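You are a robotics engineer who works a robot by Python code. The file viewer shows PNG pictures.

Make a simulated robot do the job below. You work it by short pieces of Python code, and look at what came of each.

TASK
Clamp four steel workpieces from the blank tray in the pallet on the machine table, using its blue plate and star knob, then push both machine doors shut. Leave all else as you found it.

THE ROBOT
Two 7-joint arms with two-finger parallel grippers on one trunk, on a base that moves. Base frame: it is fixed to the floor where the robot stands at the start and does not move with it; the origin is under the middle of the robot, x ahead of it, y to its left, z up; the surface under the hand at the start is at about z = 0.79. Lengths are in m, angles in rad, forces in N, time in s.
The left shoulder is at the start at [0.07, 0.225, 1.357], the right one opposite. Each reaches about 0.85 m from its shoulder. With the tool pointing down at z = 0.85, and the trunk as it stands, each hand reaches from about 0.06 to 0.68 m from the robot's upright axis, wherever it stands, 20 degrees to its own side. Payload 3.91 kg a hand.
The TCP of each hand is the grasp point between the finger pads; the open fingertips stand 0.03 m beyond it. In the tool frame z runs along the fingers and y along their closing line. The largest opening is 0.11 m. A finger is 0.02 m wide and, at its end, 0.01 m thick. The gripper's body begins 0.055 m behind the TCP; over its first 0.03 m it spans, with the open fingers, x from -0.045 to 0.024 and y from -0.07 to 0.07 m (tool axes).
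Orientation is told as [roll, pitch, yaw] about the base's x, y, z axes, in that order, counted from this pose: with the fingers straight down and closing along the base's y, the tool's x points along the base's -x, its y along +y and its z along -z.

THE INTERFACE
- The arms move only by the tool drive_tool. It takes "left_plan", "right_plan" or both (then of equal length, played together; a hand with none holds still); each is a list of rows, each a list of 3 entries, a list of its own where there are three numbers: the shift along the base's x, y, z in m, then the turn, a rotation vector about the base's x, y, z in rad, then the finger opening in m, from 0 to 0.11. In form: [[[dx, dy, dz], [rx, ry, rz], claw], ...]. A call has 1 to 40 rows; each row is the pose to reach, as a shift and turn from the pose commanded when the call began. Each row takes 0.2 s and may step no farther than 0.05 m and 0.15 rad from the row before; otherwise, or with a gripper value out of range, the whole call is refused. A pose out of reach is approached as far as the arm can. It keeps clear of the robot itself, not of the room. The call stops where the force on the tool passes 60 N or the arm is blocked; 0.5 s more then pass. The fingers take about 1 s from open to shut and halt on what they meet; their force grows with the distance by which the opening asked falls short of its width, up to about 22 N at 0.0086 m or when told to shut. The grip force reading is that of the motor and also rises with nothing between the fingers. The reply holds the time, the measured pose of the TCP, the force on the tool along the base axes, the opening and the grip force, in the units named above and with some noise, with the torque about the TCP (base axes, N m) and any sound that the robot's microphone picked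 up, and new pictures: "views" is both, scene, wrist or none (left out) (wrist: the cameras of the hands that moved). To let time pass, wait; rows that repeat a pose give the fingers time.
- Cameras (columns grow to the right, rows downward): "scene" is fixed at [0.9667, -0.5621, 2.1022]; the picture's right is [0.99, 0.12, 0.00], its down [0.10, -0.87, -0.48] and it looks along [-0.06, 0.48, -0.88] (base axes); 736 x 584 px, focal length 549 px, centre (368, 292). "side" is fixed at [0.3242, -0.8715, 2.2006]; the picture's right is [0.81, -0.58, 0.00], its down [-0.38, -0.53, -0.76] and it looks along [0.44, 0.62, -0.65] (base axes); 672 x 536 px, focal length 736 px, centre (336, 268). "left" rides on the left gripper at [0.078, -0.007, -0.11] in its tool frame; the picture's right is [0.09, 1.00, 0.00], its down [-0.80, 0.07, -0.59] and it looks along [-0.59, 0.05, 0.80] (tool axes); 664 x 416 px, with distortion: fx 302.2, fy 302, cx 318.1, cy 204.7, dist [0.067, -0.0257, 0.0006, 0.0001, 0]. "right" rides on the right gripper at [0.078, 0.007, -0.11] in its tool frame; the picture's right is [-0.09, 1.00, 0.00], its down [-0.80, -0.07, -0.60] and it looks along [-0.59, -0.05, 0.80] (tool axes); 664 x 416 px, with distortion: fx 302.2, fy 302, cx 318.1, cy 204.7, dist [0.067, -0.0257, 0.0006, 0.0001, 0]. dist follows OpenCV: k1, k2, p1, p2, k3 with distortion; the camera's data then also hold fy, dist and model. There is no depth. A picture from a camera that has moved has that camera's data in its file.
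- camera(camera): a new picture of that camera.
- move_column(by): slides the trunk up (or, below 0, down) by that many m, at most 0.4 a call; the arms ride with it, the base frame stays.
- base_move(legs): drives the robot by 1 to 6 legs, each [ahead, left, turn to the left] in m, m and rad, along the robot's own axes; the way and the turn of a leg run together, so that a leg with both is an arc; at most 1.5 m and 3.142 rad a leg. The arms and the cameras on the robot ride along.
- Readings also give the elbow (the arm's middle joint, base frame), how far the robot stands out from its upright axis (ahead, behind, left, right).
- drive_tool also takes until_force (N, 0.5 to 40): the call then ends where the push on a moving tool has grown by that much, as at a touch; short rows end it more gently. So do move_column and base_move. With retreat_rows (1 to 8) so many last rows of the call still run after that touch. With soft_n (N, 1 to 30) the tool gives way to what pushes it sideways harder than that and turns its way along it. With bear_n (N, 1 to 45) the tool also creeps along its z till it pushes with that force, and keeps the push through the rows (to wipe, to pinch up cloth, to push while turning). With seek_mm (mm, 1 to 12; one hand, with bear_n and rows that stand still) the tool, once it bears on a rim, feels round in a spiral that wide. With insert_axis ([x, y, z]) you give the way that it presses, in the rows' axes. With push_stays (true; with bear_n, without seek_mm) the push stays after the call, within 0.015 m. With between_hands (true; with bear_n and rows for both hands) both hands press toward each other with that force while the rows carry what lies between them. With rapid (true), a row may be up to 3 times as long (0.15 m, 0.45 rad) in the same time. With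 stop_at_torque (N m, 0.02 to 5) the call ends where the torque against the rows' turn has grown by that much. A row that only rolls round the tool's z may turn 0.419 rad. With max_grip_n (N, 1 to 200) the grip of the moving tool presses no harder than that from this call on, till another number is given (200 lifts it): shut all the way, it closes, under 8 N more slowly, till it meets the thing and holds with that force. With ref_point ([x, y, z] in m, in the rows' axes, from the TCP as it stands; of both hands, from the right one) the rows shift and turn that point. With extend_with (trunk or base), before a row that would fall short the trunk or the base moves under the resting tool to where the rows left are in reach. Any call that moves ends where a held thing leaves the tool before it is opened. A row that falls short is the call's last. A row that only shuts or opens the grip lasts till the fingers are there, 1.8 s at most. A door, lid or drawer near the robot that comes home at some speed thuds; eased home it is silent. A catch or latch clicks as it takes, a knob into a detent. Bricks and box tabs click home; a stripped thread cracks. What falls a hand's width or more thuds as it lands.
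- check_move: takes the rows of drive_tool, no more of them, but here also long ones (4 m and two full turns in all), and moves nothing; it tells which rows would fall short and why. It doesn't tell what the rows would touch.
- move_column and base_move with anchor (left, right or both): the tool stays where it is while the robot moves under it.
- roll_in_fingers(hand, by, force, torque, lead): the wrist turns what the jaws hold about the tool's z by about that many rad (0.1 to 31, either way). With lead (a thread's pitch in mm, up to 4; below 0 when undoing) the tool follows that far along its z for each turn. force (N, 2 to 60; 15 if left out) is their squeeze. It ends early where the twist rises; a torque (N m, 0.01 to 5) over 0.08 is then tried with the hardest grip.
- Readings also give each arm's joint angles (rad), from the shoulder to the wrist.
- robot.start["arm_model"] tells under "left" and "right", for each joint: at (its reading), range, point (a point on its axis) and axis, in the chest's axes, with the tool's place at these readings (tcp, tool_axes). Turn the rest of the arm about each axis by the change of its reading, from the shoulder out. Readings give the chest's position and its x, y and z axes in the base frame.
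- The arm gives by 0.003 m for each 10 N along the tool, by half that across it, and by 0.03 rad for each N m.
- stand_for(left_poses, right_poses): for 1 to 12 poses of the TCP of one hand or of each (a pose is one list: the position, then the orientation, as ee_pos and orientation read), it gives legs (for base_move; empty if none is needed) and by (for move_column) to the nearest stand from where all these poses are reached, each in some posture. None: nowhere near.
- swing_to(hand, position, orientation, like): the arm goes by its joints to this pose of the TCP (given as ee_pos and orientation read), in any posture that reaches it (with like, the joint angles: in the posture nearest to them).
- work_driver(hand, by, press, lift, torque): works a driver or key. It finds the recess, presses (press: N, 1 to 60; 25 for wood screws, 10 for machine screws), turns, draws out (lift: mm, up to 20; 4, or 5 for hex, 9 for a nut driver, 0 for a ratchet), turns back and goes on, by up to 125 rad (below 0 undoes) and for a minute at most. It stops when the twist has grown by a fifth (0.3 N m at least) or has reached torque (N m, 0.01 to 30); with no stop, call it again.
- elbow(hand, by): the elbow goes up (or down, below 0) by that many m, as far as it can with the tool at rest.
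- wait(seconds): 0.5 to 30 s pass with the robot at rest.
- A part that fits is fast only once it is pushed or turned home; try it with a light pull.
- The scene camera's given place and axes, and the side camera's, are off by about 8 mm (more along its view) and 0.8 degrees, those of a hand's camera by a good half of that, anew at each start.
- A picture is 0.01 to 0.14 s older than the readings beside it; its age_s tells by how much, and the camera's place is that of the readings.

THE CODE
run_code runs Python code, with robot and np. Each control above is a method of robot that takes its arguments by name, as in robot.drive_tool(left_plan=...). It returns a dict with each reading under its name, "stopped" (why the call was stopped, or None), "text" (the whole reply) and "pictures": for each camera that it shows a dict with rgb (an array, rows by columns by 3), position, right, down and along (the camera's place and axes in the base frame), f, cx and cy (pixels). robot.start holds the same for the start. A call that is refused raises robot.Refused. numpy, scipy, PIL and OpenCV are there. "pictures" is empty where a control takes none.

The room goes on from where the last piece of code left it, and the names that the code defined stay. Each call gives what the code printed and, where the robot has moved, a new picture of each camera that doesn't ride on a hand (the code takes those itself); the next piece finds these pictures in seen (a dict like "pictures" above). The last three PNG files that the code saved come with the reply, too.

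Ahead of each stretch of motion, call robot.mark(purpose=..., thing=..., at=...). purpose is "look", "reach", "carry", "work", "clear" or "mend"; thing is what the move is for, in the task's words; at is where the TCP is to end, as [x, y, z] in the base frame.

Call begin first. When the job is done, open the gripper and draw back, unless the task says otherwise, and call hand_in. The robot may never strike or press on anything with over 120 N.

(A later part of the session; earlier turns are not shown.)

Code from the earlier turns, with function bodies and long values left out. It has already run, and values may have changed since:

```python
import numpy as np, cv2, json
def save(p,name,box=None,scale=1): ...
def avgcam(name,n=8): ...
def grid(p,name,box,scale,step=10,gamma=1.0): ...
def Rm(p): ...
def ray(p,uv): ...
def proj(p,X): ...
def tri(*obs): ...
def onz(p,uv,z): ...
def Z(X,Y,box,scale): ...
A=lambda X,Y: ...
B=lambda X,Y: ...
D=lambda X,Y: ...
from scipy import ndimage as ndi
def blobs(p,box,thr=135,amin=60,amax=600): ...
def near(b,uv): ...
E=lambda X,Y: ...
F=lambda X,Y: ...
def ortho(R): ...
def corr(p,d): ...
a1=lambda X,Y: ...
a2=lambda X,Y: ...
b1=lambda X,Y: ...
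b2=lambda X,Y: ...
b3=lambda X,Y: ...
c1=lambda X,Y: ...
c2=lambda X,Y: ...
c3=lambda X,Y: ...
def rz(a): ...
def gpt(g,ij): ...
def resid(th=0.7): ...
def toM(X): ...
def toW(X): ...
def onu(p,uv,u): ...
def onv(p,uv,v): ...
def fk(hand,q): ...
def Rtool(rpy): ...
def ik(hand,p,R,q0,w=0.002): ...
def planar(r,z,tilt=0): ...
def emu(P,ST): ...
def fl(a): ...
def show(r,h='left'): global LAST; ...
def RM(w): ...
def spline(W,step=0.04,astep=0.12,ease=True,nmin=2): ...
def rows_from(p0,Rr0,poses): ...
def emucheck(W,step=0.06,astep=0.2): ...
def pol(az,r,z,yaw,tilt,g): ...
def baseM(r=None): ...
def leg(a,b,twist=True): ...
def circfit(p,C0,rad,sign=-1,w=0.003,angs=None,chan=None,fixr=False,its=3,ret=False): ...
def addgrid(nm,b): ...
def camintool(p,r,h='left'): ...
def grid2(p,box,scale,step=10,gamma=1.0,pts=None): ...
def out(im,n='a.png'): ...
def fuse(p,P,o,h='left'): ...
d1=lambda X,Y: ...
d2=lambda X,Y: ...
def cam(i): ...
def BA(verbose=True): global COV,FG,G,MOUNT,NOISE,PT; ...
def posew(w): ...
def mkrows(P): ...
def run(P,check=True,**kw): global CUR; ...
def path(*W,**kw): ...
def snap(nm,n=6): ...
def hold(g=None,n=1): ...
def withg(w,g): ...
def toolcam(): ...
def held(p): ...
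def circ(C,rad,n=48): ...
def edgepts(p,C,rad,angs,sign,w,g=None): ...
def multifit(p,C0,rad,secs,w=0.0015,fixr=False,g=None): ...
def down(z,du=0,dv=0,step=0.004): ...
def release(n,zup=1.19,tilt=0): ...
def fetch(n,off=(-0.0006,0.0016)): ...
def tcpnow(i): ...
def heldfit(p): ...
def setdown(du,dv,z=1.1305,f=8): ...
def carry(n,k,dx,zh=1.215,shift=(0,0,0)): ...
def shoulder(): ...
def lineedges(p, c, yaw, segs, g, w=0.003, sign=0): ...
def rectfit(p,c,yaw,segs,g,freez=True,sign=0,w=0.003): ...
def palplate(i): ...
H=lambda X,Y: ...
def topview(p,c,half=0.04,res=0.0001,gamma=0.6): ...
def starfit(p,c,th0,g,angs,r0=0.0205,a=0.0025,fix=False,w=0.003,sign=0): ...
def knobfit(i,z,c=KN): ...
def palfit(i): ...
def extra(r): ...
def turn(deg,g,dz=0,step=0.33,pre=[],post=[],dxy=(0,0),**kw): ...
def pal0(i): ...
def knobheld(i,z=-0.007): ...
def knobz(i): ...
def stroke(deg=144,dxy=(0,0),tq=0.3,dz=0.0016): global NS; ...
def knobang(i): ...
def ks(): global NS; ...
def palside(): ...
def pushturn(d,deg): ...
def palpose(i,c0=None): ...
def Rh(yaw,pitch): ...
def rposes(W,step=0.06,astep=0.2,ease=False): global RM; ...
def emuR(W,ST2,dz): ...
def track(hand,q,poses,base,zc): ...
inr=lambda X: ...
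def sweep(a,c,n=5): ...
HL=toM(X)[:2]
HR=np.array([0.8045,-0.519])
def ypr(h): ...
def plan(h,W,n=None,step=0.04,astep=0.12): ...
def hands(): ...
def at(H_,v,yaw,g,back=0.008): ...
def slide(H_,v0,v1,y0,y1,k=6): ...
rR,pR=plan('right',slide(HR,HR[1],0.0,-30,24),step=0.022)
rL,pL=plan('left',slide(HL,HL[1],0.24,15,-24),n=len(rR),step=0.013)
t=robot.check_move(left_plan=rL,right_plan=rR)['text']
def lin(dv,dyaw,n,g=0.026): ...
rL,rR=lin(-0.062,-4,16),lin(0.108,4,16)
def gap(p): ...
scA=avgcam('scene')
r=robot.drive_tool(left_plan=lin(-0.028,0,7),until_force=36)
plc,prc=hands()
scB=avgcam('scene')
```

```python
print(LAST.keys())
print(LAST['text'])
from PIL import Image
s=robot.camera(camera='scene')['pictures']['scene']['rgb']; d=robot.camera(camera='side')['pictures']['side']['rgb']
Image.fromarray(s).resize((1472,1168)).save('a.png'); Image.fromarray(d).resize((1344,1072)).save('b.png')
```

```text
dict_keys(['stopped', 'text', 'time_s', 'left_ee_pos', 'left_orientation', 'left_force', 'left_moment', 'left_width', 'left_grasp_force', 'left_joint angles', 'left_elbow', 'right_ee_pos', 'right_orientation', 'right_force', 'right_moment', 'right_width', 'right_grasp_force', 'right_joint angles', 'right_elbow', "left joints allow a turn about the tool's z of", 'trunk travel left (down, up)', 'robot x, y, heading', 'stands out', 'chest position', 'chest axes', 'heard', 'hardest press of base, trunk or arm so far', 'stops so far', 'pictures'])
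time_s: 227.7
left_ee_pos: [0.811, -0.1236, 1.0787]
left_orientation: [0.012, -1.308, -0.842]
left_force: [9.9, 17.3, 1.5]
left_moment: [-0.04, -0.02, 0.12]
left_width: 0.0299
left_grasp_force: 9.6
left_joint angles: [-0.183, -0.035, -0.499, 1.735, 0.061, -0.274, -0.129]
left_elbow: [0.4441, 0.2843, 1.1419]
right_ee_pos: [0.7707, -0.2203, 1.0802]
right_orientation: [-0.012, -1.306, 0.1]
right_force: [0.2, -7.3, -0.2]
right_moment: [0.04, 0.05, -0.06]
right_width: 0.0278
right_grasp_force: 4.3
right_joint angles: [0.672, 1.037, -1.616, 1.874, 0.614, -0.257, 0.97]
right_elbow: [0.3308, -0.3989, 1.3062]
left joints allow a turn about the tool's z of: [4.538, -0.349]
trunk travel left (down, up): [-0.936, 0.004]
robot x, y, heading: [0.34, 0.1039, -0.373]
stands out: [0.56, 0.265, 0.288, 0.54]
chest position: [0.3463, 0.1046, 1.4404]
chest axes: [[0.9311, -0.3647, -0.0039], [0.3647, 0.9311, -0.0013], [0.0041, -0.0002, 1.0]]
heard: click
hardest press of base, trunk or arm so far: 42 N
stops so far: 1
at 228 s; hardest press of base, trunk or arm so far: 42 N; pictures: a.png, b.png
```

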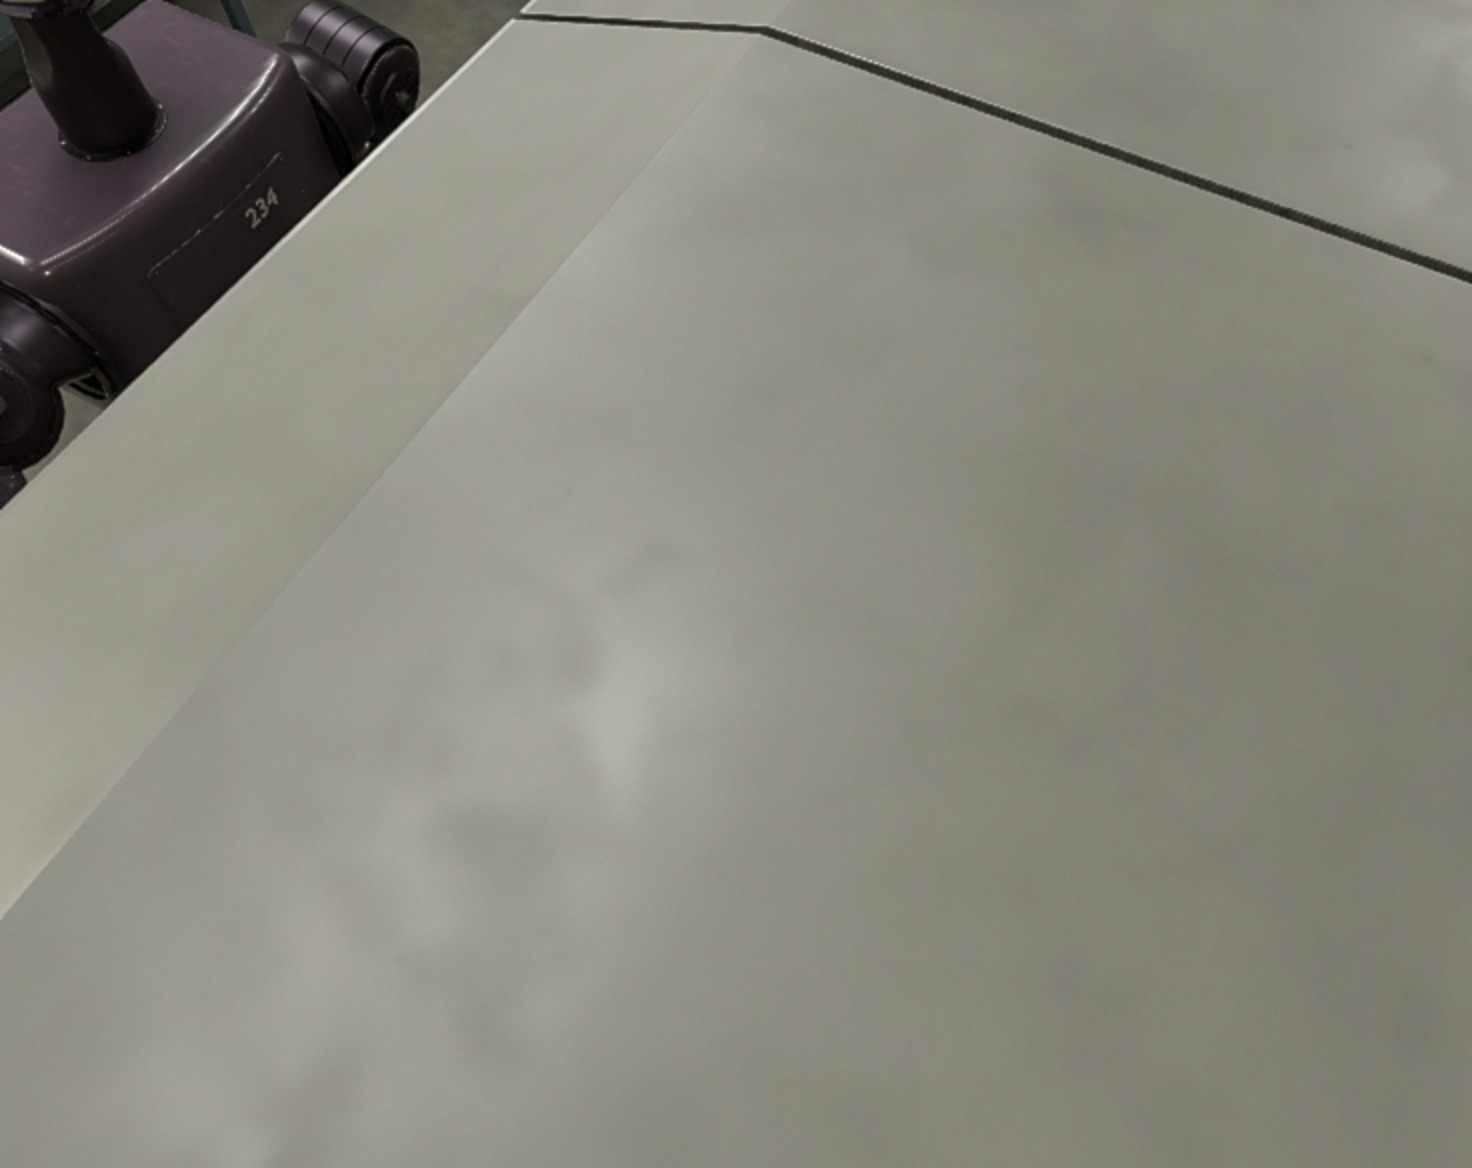

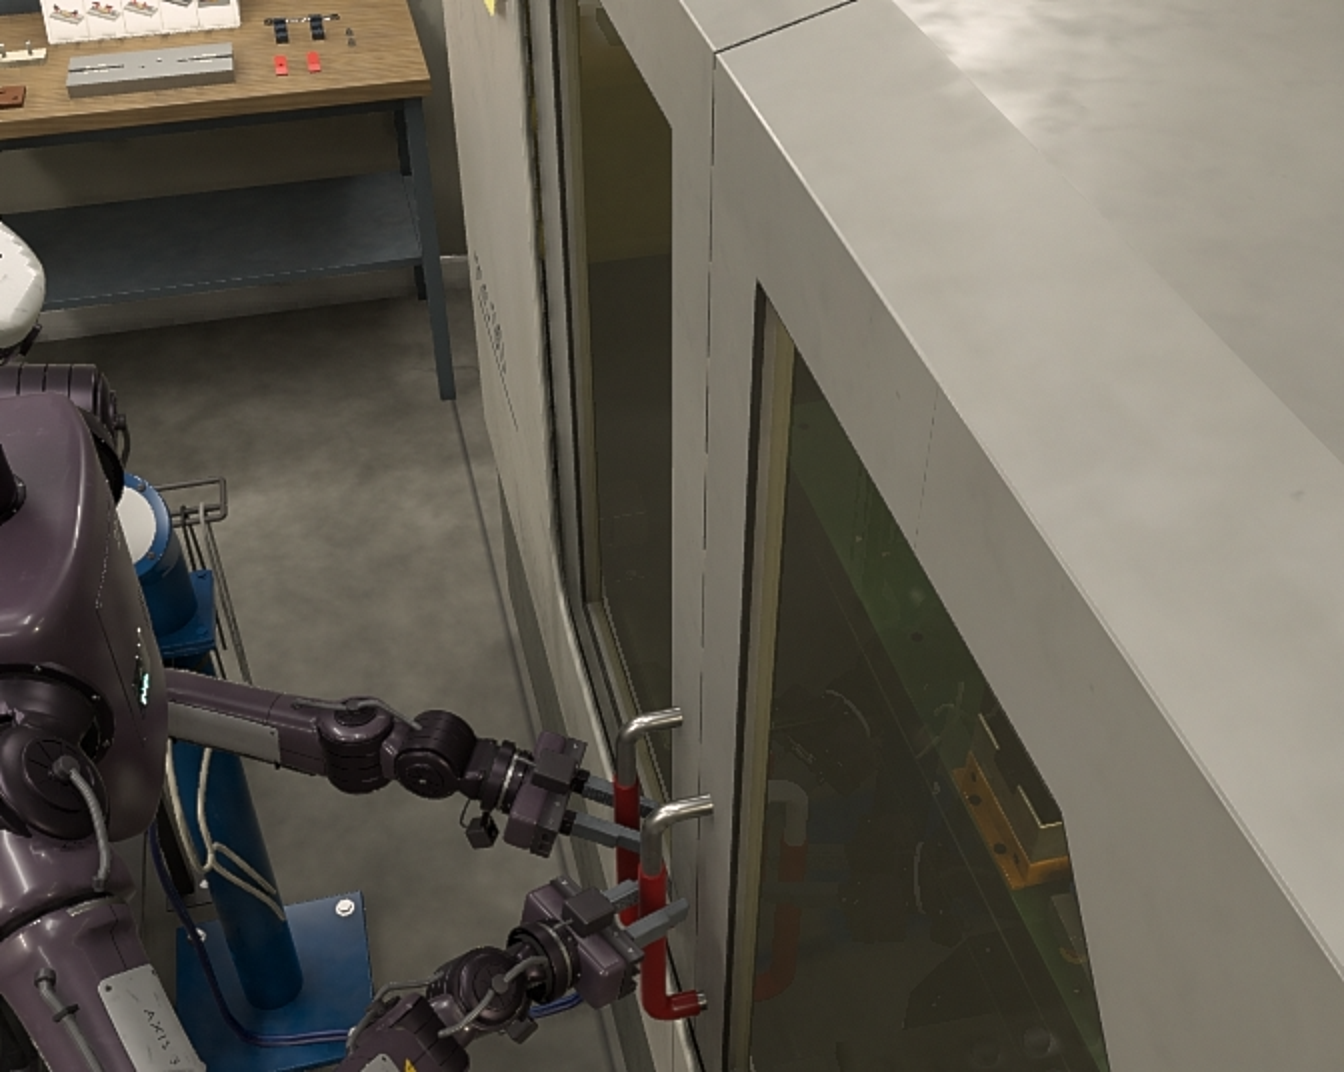

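```python
pl=robot.camera(camera='left')['pictures']['left']; pr=robot.camera(camera='right')['pictures']['right']
Image.fromarray(pl['rgb']).resize((1328,832)).save('a.png'); Image.fromarray(pr['rgb']).resize((1328,832)).save('b.png')
print(ypr('left')[:2],ypr('right')[:2])
```

```text
(np.float64(-25.93105480599479), np.float64(15.056010634207428)) (np.float64(26.617201738365328), np.float64(15.170593340941581))
at 228 s; hardest press of base, trunk or arm so far: 42 N; pictures: a.png, b.png
```

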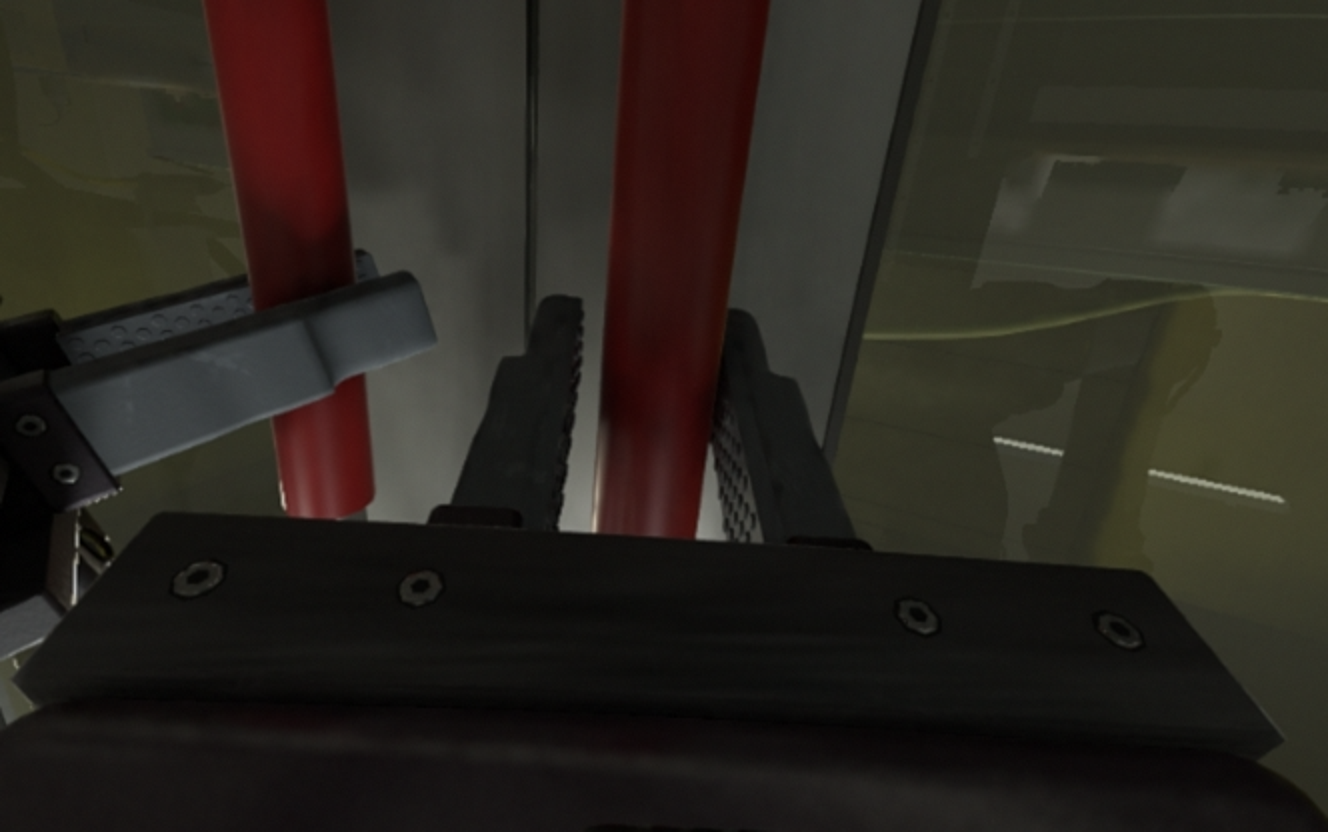

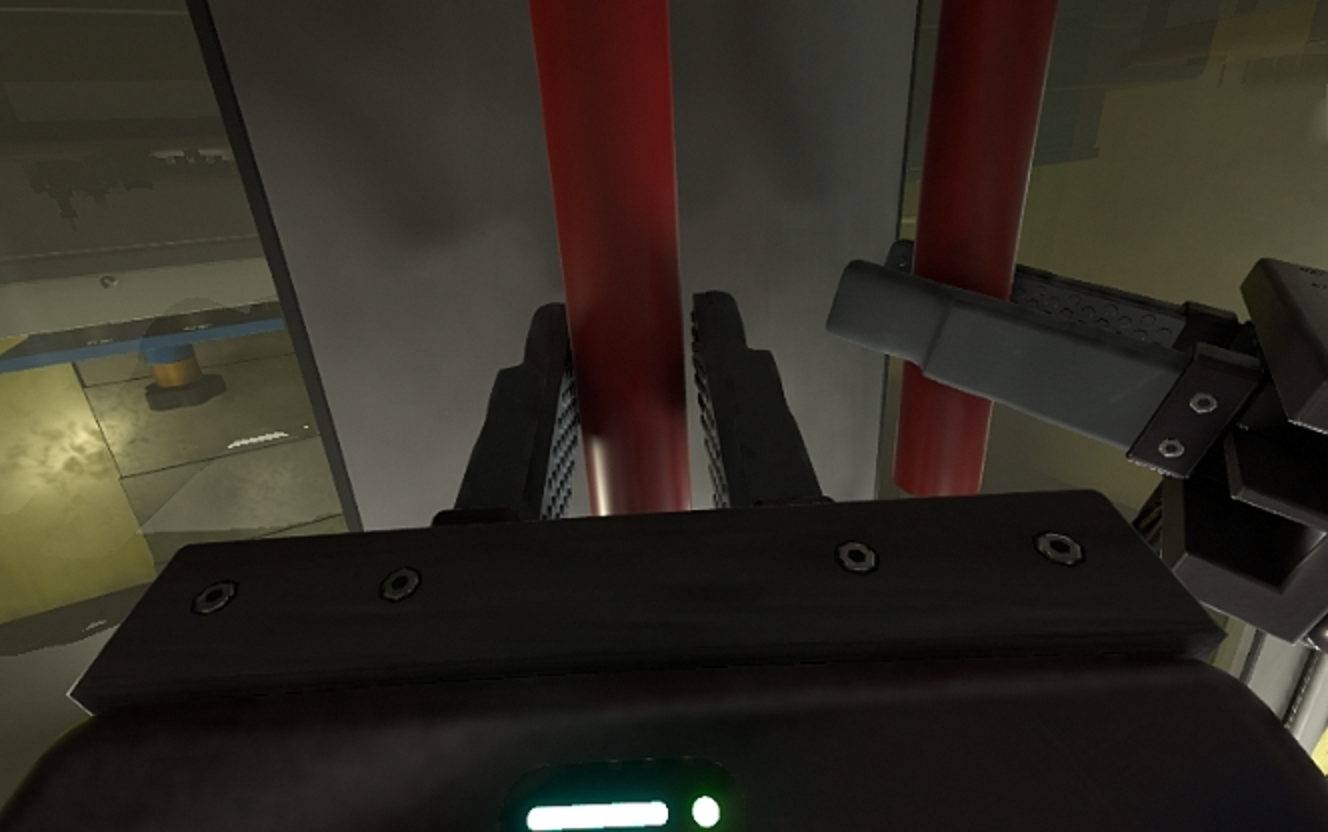

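```python
def wd(h,dv):
    y,pt,R=ypr(h); ax=R[:,2].copy()
    s=[0,0,0.004,0.015,0.035,0.06,0.085,0.105,0.115]
    k=[0.3,0.75,1,1,1,1,1,1,1]
    g=[0.044,0.044,0.044,0.044,0.044,0.05,0.065,0.08,0.08]
    rows=[];poses=[]
    for a,b_,c in zip(s,k,g):
        d=-ax*a+np.array([0,dv*b_,0]); d[2]*=0.3
        rows.append([fl(toW(d)),[0,0,0],c]); poses.append((toM(LAST[h+'_ee_pos'])+d,R))
    return rows,poses
RL,PL=wd('left',0.011); RR,PR=wd('right',-0.003)
for h,P in (('left',PL),('right',PR)):
    for o in track(h,LAST[h+'_joint angles'],P,baseM(),1.443)[::2]: print(h,np.round(o[0],2),round(o[1],4),np.round(o[2],3))
print(robot.check_move(left_plan=RL,right_plan=RR)['text'])
```

```text
left [-0.17 -0.03 -0.49  1.72  0.05 -0.27 -0.11] 0.0 [0.313 0.429 1.145]
left [-0.19 -0.01 -0.47  1.74  0.03 -0.27 -0.1 ] 0.0 [0.308 0.436 1.145]
left [-0.28  0.03 -0.47  1.84  0.03 -0.26 -0.1 ] 0.0 [0.282 0.449 1.15 ]
left [-0.43  0.11 -0.47  1.97  0.04 -0.24 -0.1 ] 0.0 [0.24  0.472 1.163]
left [-0.52  0.16 -0.46  2.05  0.04 -0.21 -0.1 ] 0.0 [0.215 0.486 1.175]
right [ 0.67  1.03 -1.62  1.85  0.6  -0.25  0.98] 0.0 [ 0.456 -0.247  1.309]
right [ 0.67  1.04 -1.62  1.86  0.61 -0.25  0.98] 0.0 [ 0.453 -0.25   1.311]
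right [ 0.63  1.11 -1.64  1.93  0.66 -0.22  0.95] 0.0 [ 0.437 -0.261  1.322]
right [ 0.57  1.22 -1.69  2.03  0.75 -0.17  0.9 ] 0.0 [ 0.413 -0.277  1.342]
right [ 0.53  1.29 -1.72  2.08  0.81 -0.12  0.87] 0.0 [ 0.399 -0.284  1.354]
every row is in reach
at 228 s; hardest press of base, trunk or arm so far: 42 N; pictures: scene, side
```

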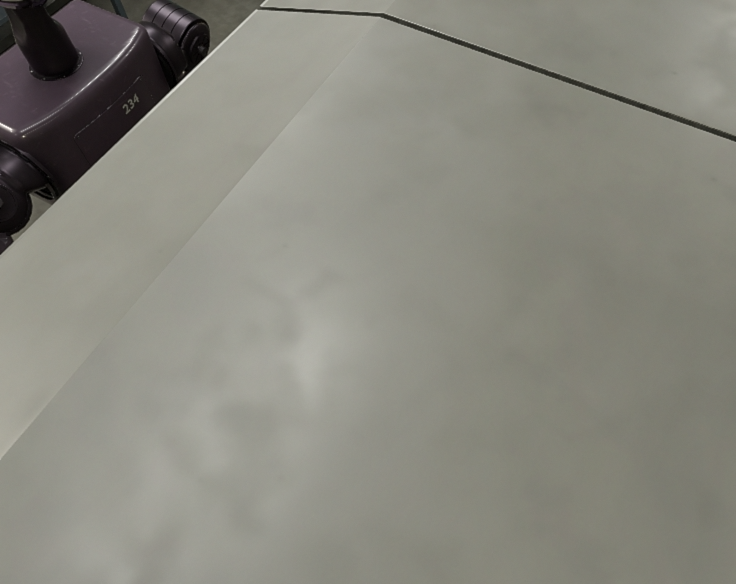

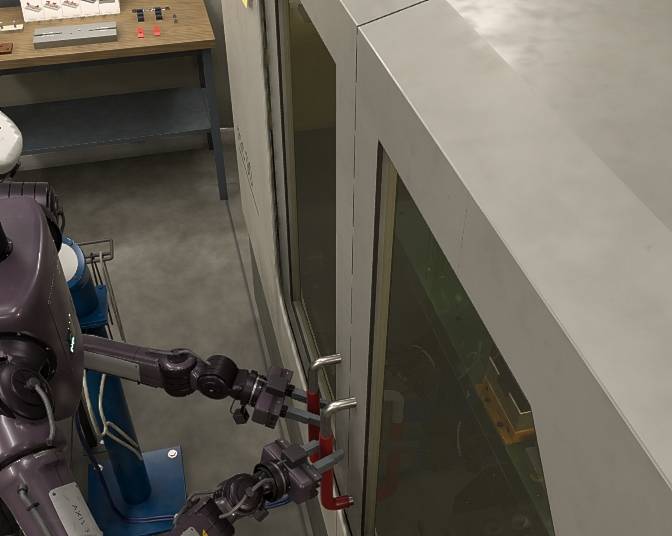

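```python
sc0=avgcam('scene')
robot.mark(purpose='clear',thing='machine doors',at=fl(toW(PL[-1][0])))
r=robot.drive_tool(left_plan=RL,right_plan=RR,views='both')
show(r,'left');show(r,'right');print(r['heard'] if 'heard' in r else None, r['hardest press of base, trunk or arm so far'])
pl=robot.camera(camera='left')['pictures']['left']; pr=robot.camera(camera='right')['pictures']['right']
Image.fromarray(np.vstack([pl['rgb'][::-1,::-1],pr['rgb'][::-1,::-1]])).resize((1162,1456)).save('a.png')
sc1=avgcam('scene')
def g_(x): return np.asarray(x['rgb'] if isinstance(x,dict) else x).astype(float).mean(2)
for nm,x in (('before',sc0),('after',sc1)):
    a=g_(x);w=[]
    for c in range(500,700,10):
        col=a[30:150,c];i=col.argmin();seg=col[max(0,i-10):i+11];bg=np.median(np.r_[seg[:3],seg[-3:]]);w.append(np.clip(bg-seg,0,None).sum()/(bg-seg.min()))
    print(nm,np.mean(w))
```

```text
stop None t 230.1 M [0.6968 0.2308 1.0891] ori [0.005, -1.306, -0.862] F [0.3, 0.5, 0.0] Mo [-0.01, 0.0, 0.0] w 0.0799 0.1
   q [-0.515, 0.166, -0.48, 2.061, 0.037, -0.22, -0.103] elb [0.2161 0.4883 1.1719] trunk [-0.936, 0.004] base [0.2779 0.2217] 0.23
stop None t 230.1 M [0.6985 0.029  1.0893] ori [0.016, -1.308, 0.085] F [-0.1, -0.7, -0.1] Mo [-0.03, 0.01, 0.0] w 0.0796 0.0
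   q [0.503, 1.299, -1.688, 2.101, 0.799, -0.117, 0.86] elb [ 0.3965 -0.2851  1.3511] trunk [-0.936, 0.004] base [0.2779 0.2217] 0.23
None 42 N
before 5.057513291260397
after 5.054916052476013
at 230 s; hardest press of base, trunk or arm so far: 42 N; pictures: scene, side, a.png
```

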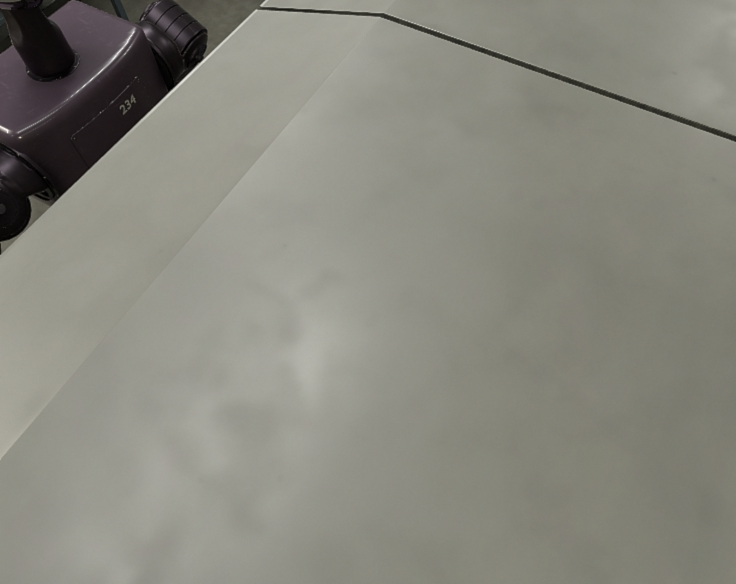

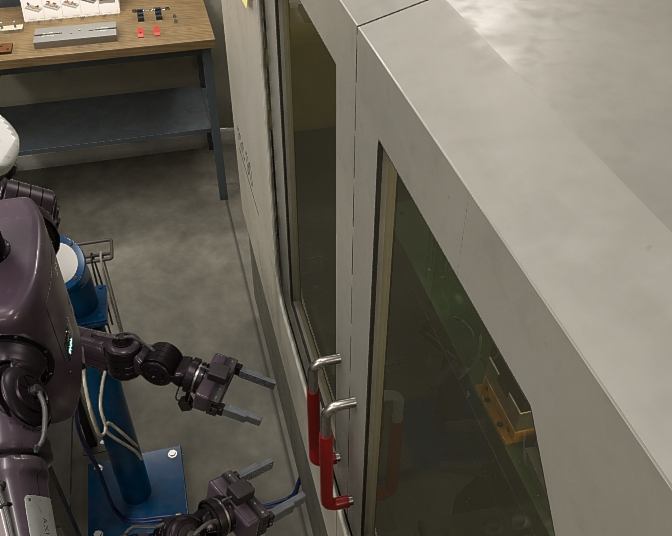

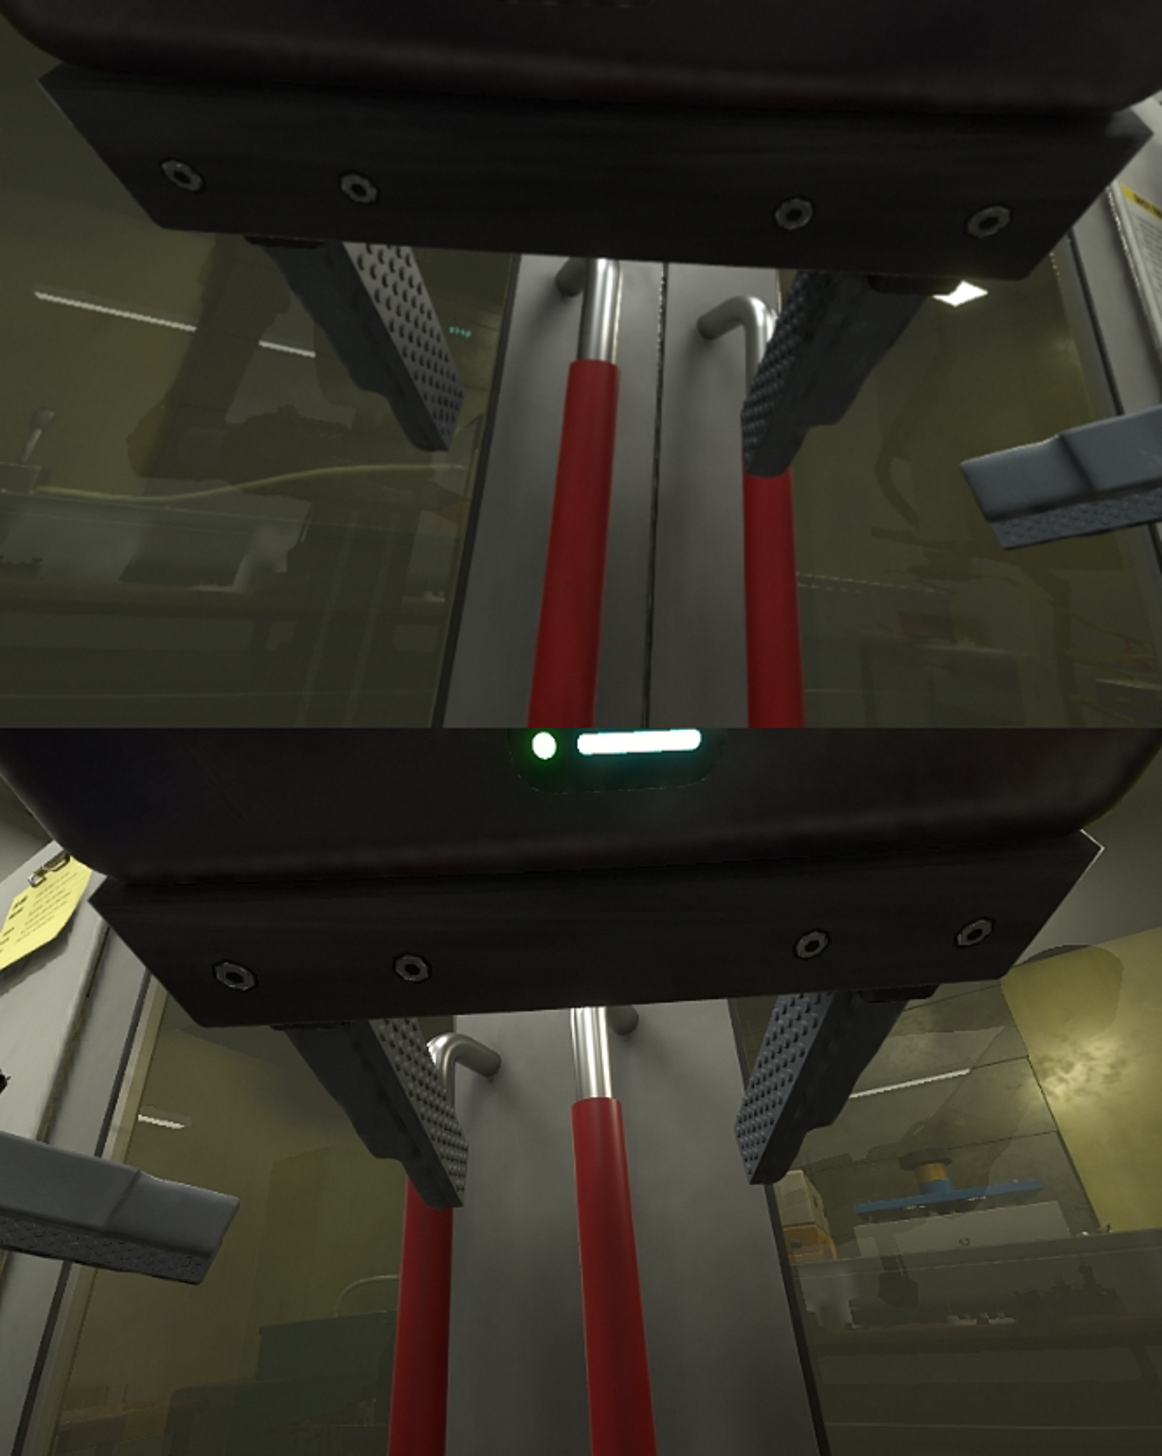

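```python
x=avgcam('right'); a=np.asarray(x['rgb'] if isinstance(x,dict) else x).astype(float)[::-1,::-1]
c=a[225:315,470:630]; c=(c-c.min())/(np.percentile(c,98)-c.min()); 
Image.fromarray((np.clip(c,0,1)**0.8*255).astype(np.uint8)).resize((1280,720),Image.BICUBIC).save('a.png')
```

```text
at 230 s; hardest press of base, trunk or arm so far: 42 N; pictures: a.png
```

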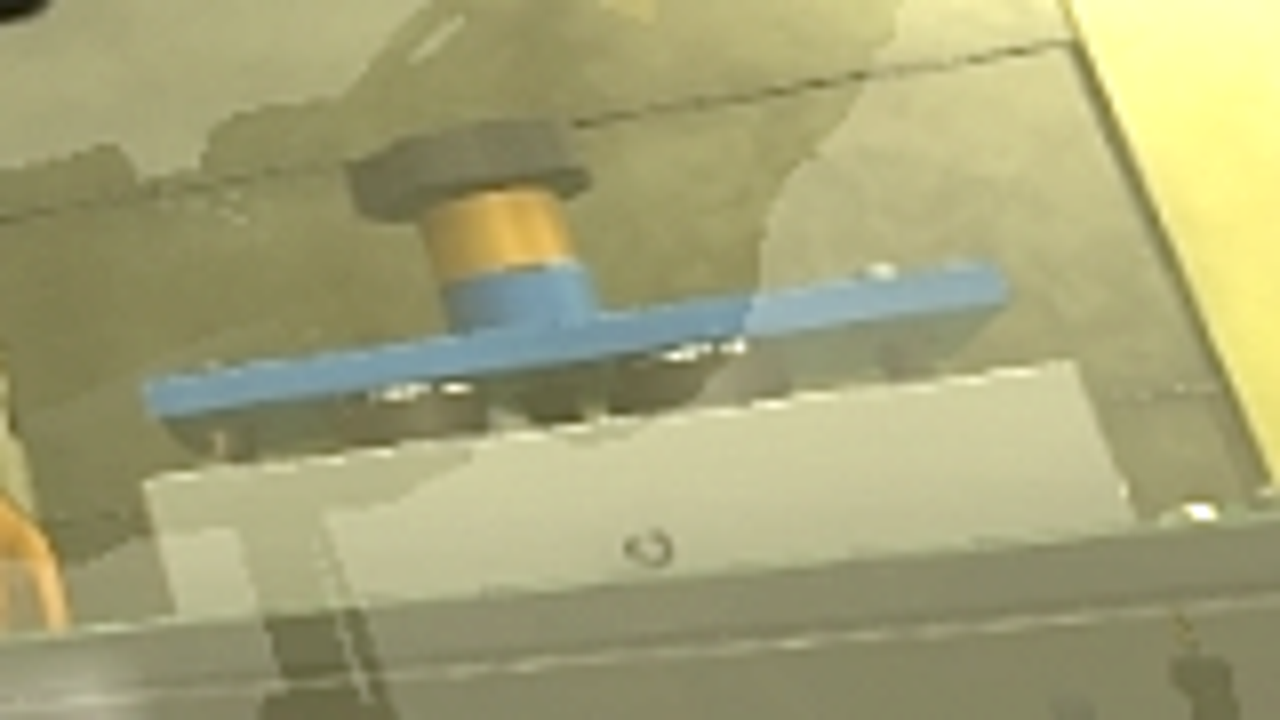

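Request:
hand_in()

```text
Handed in.
```

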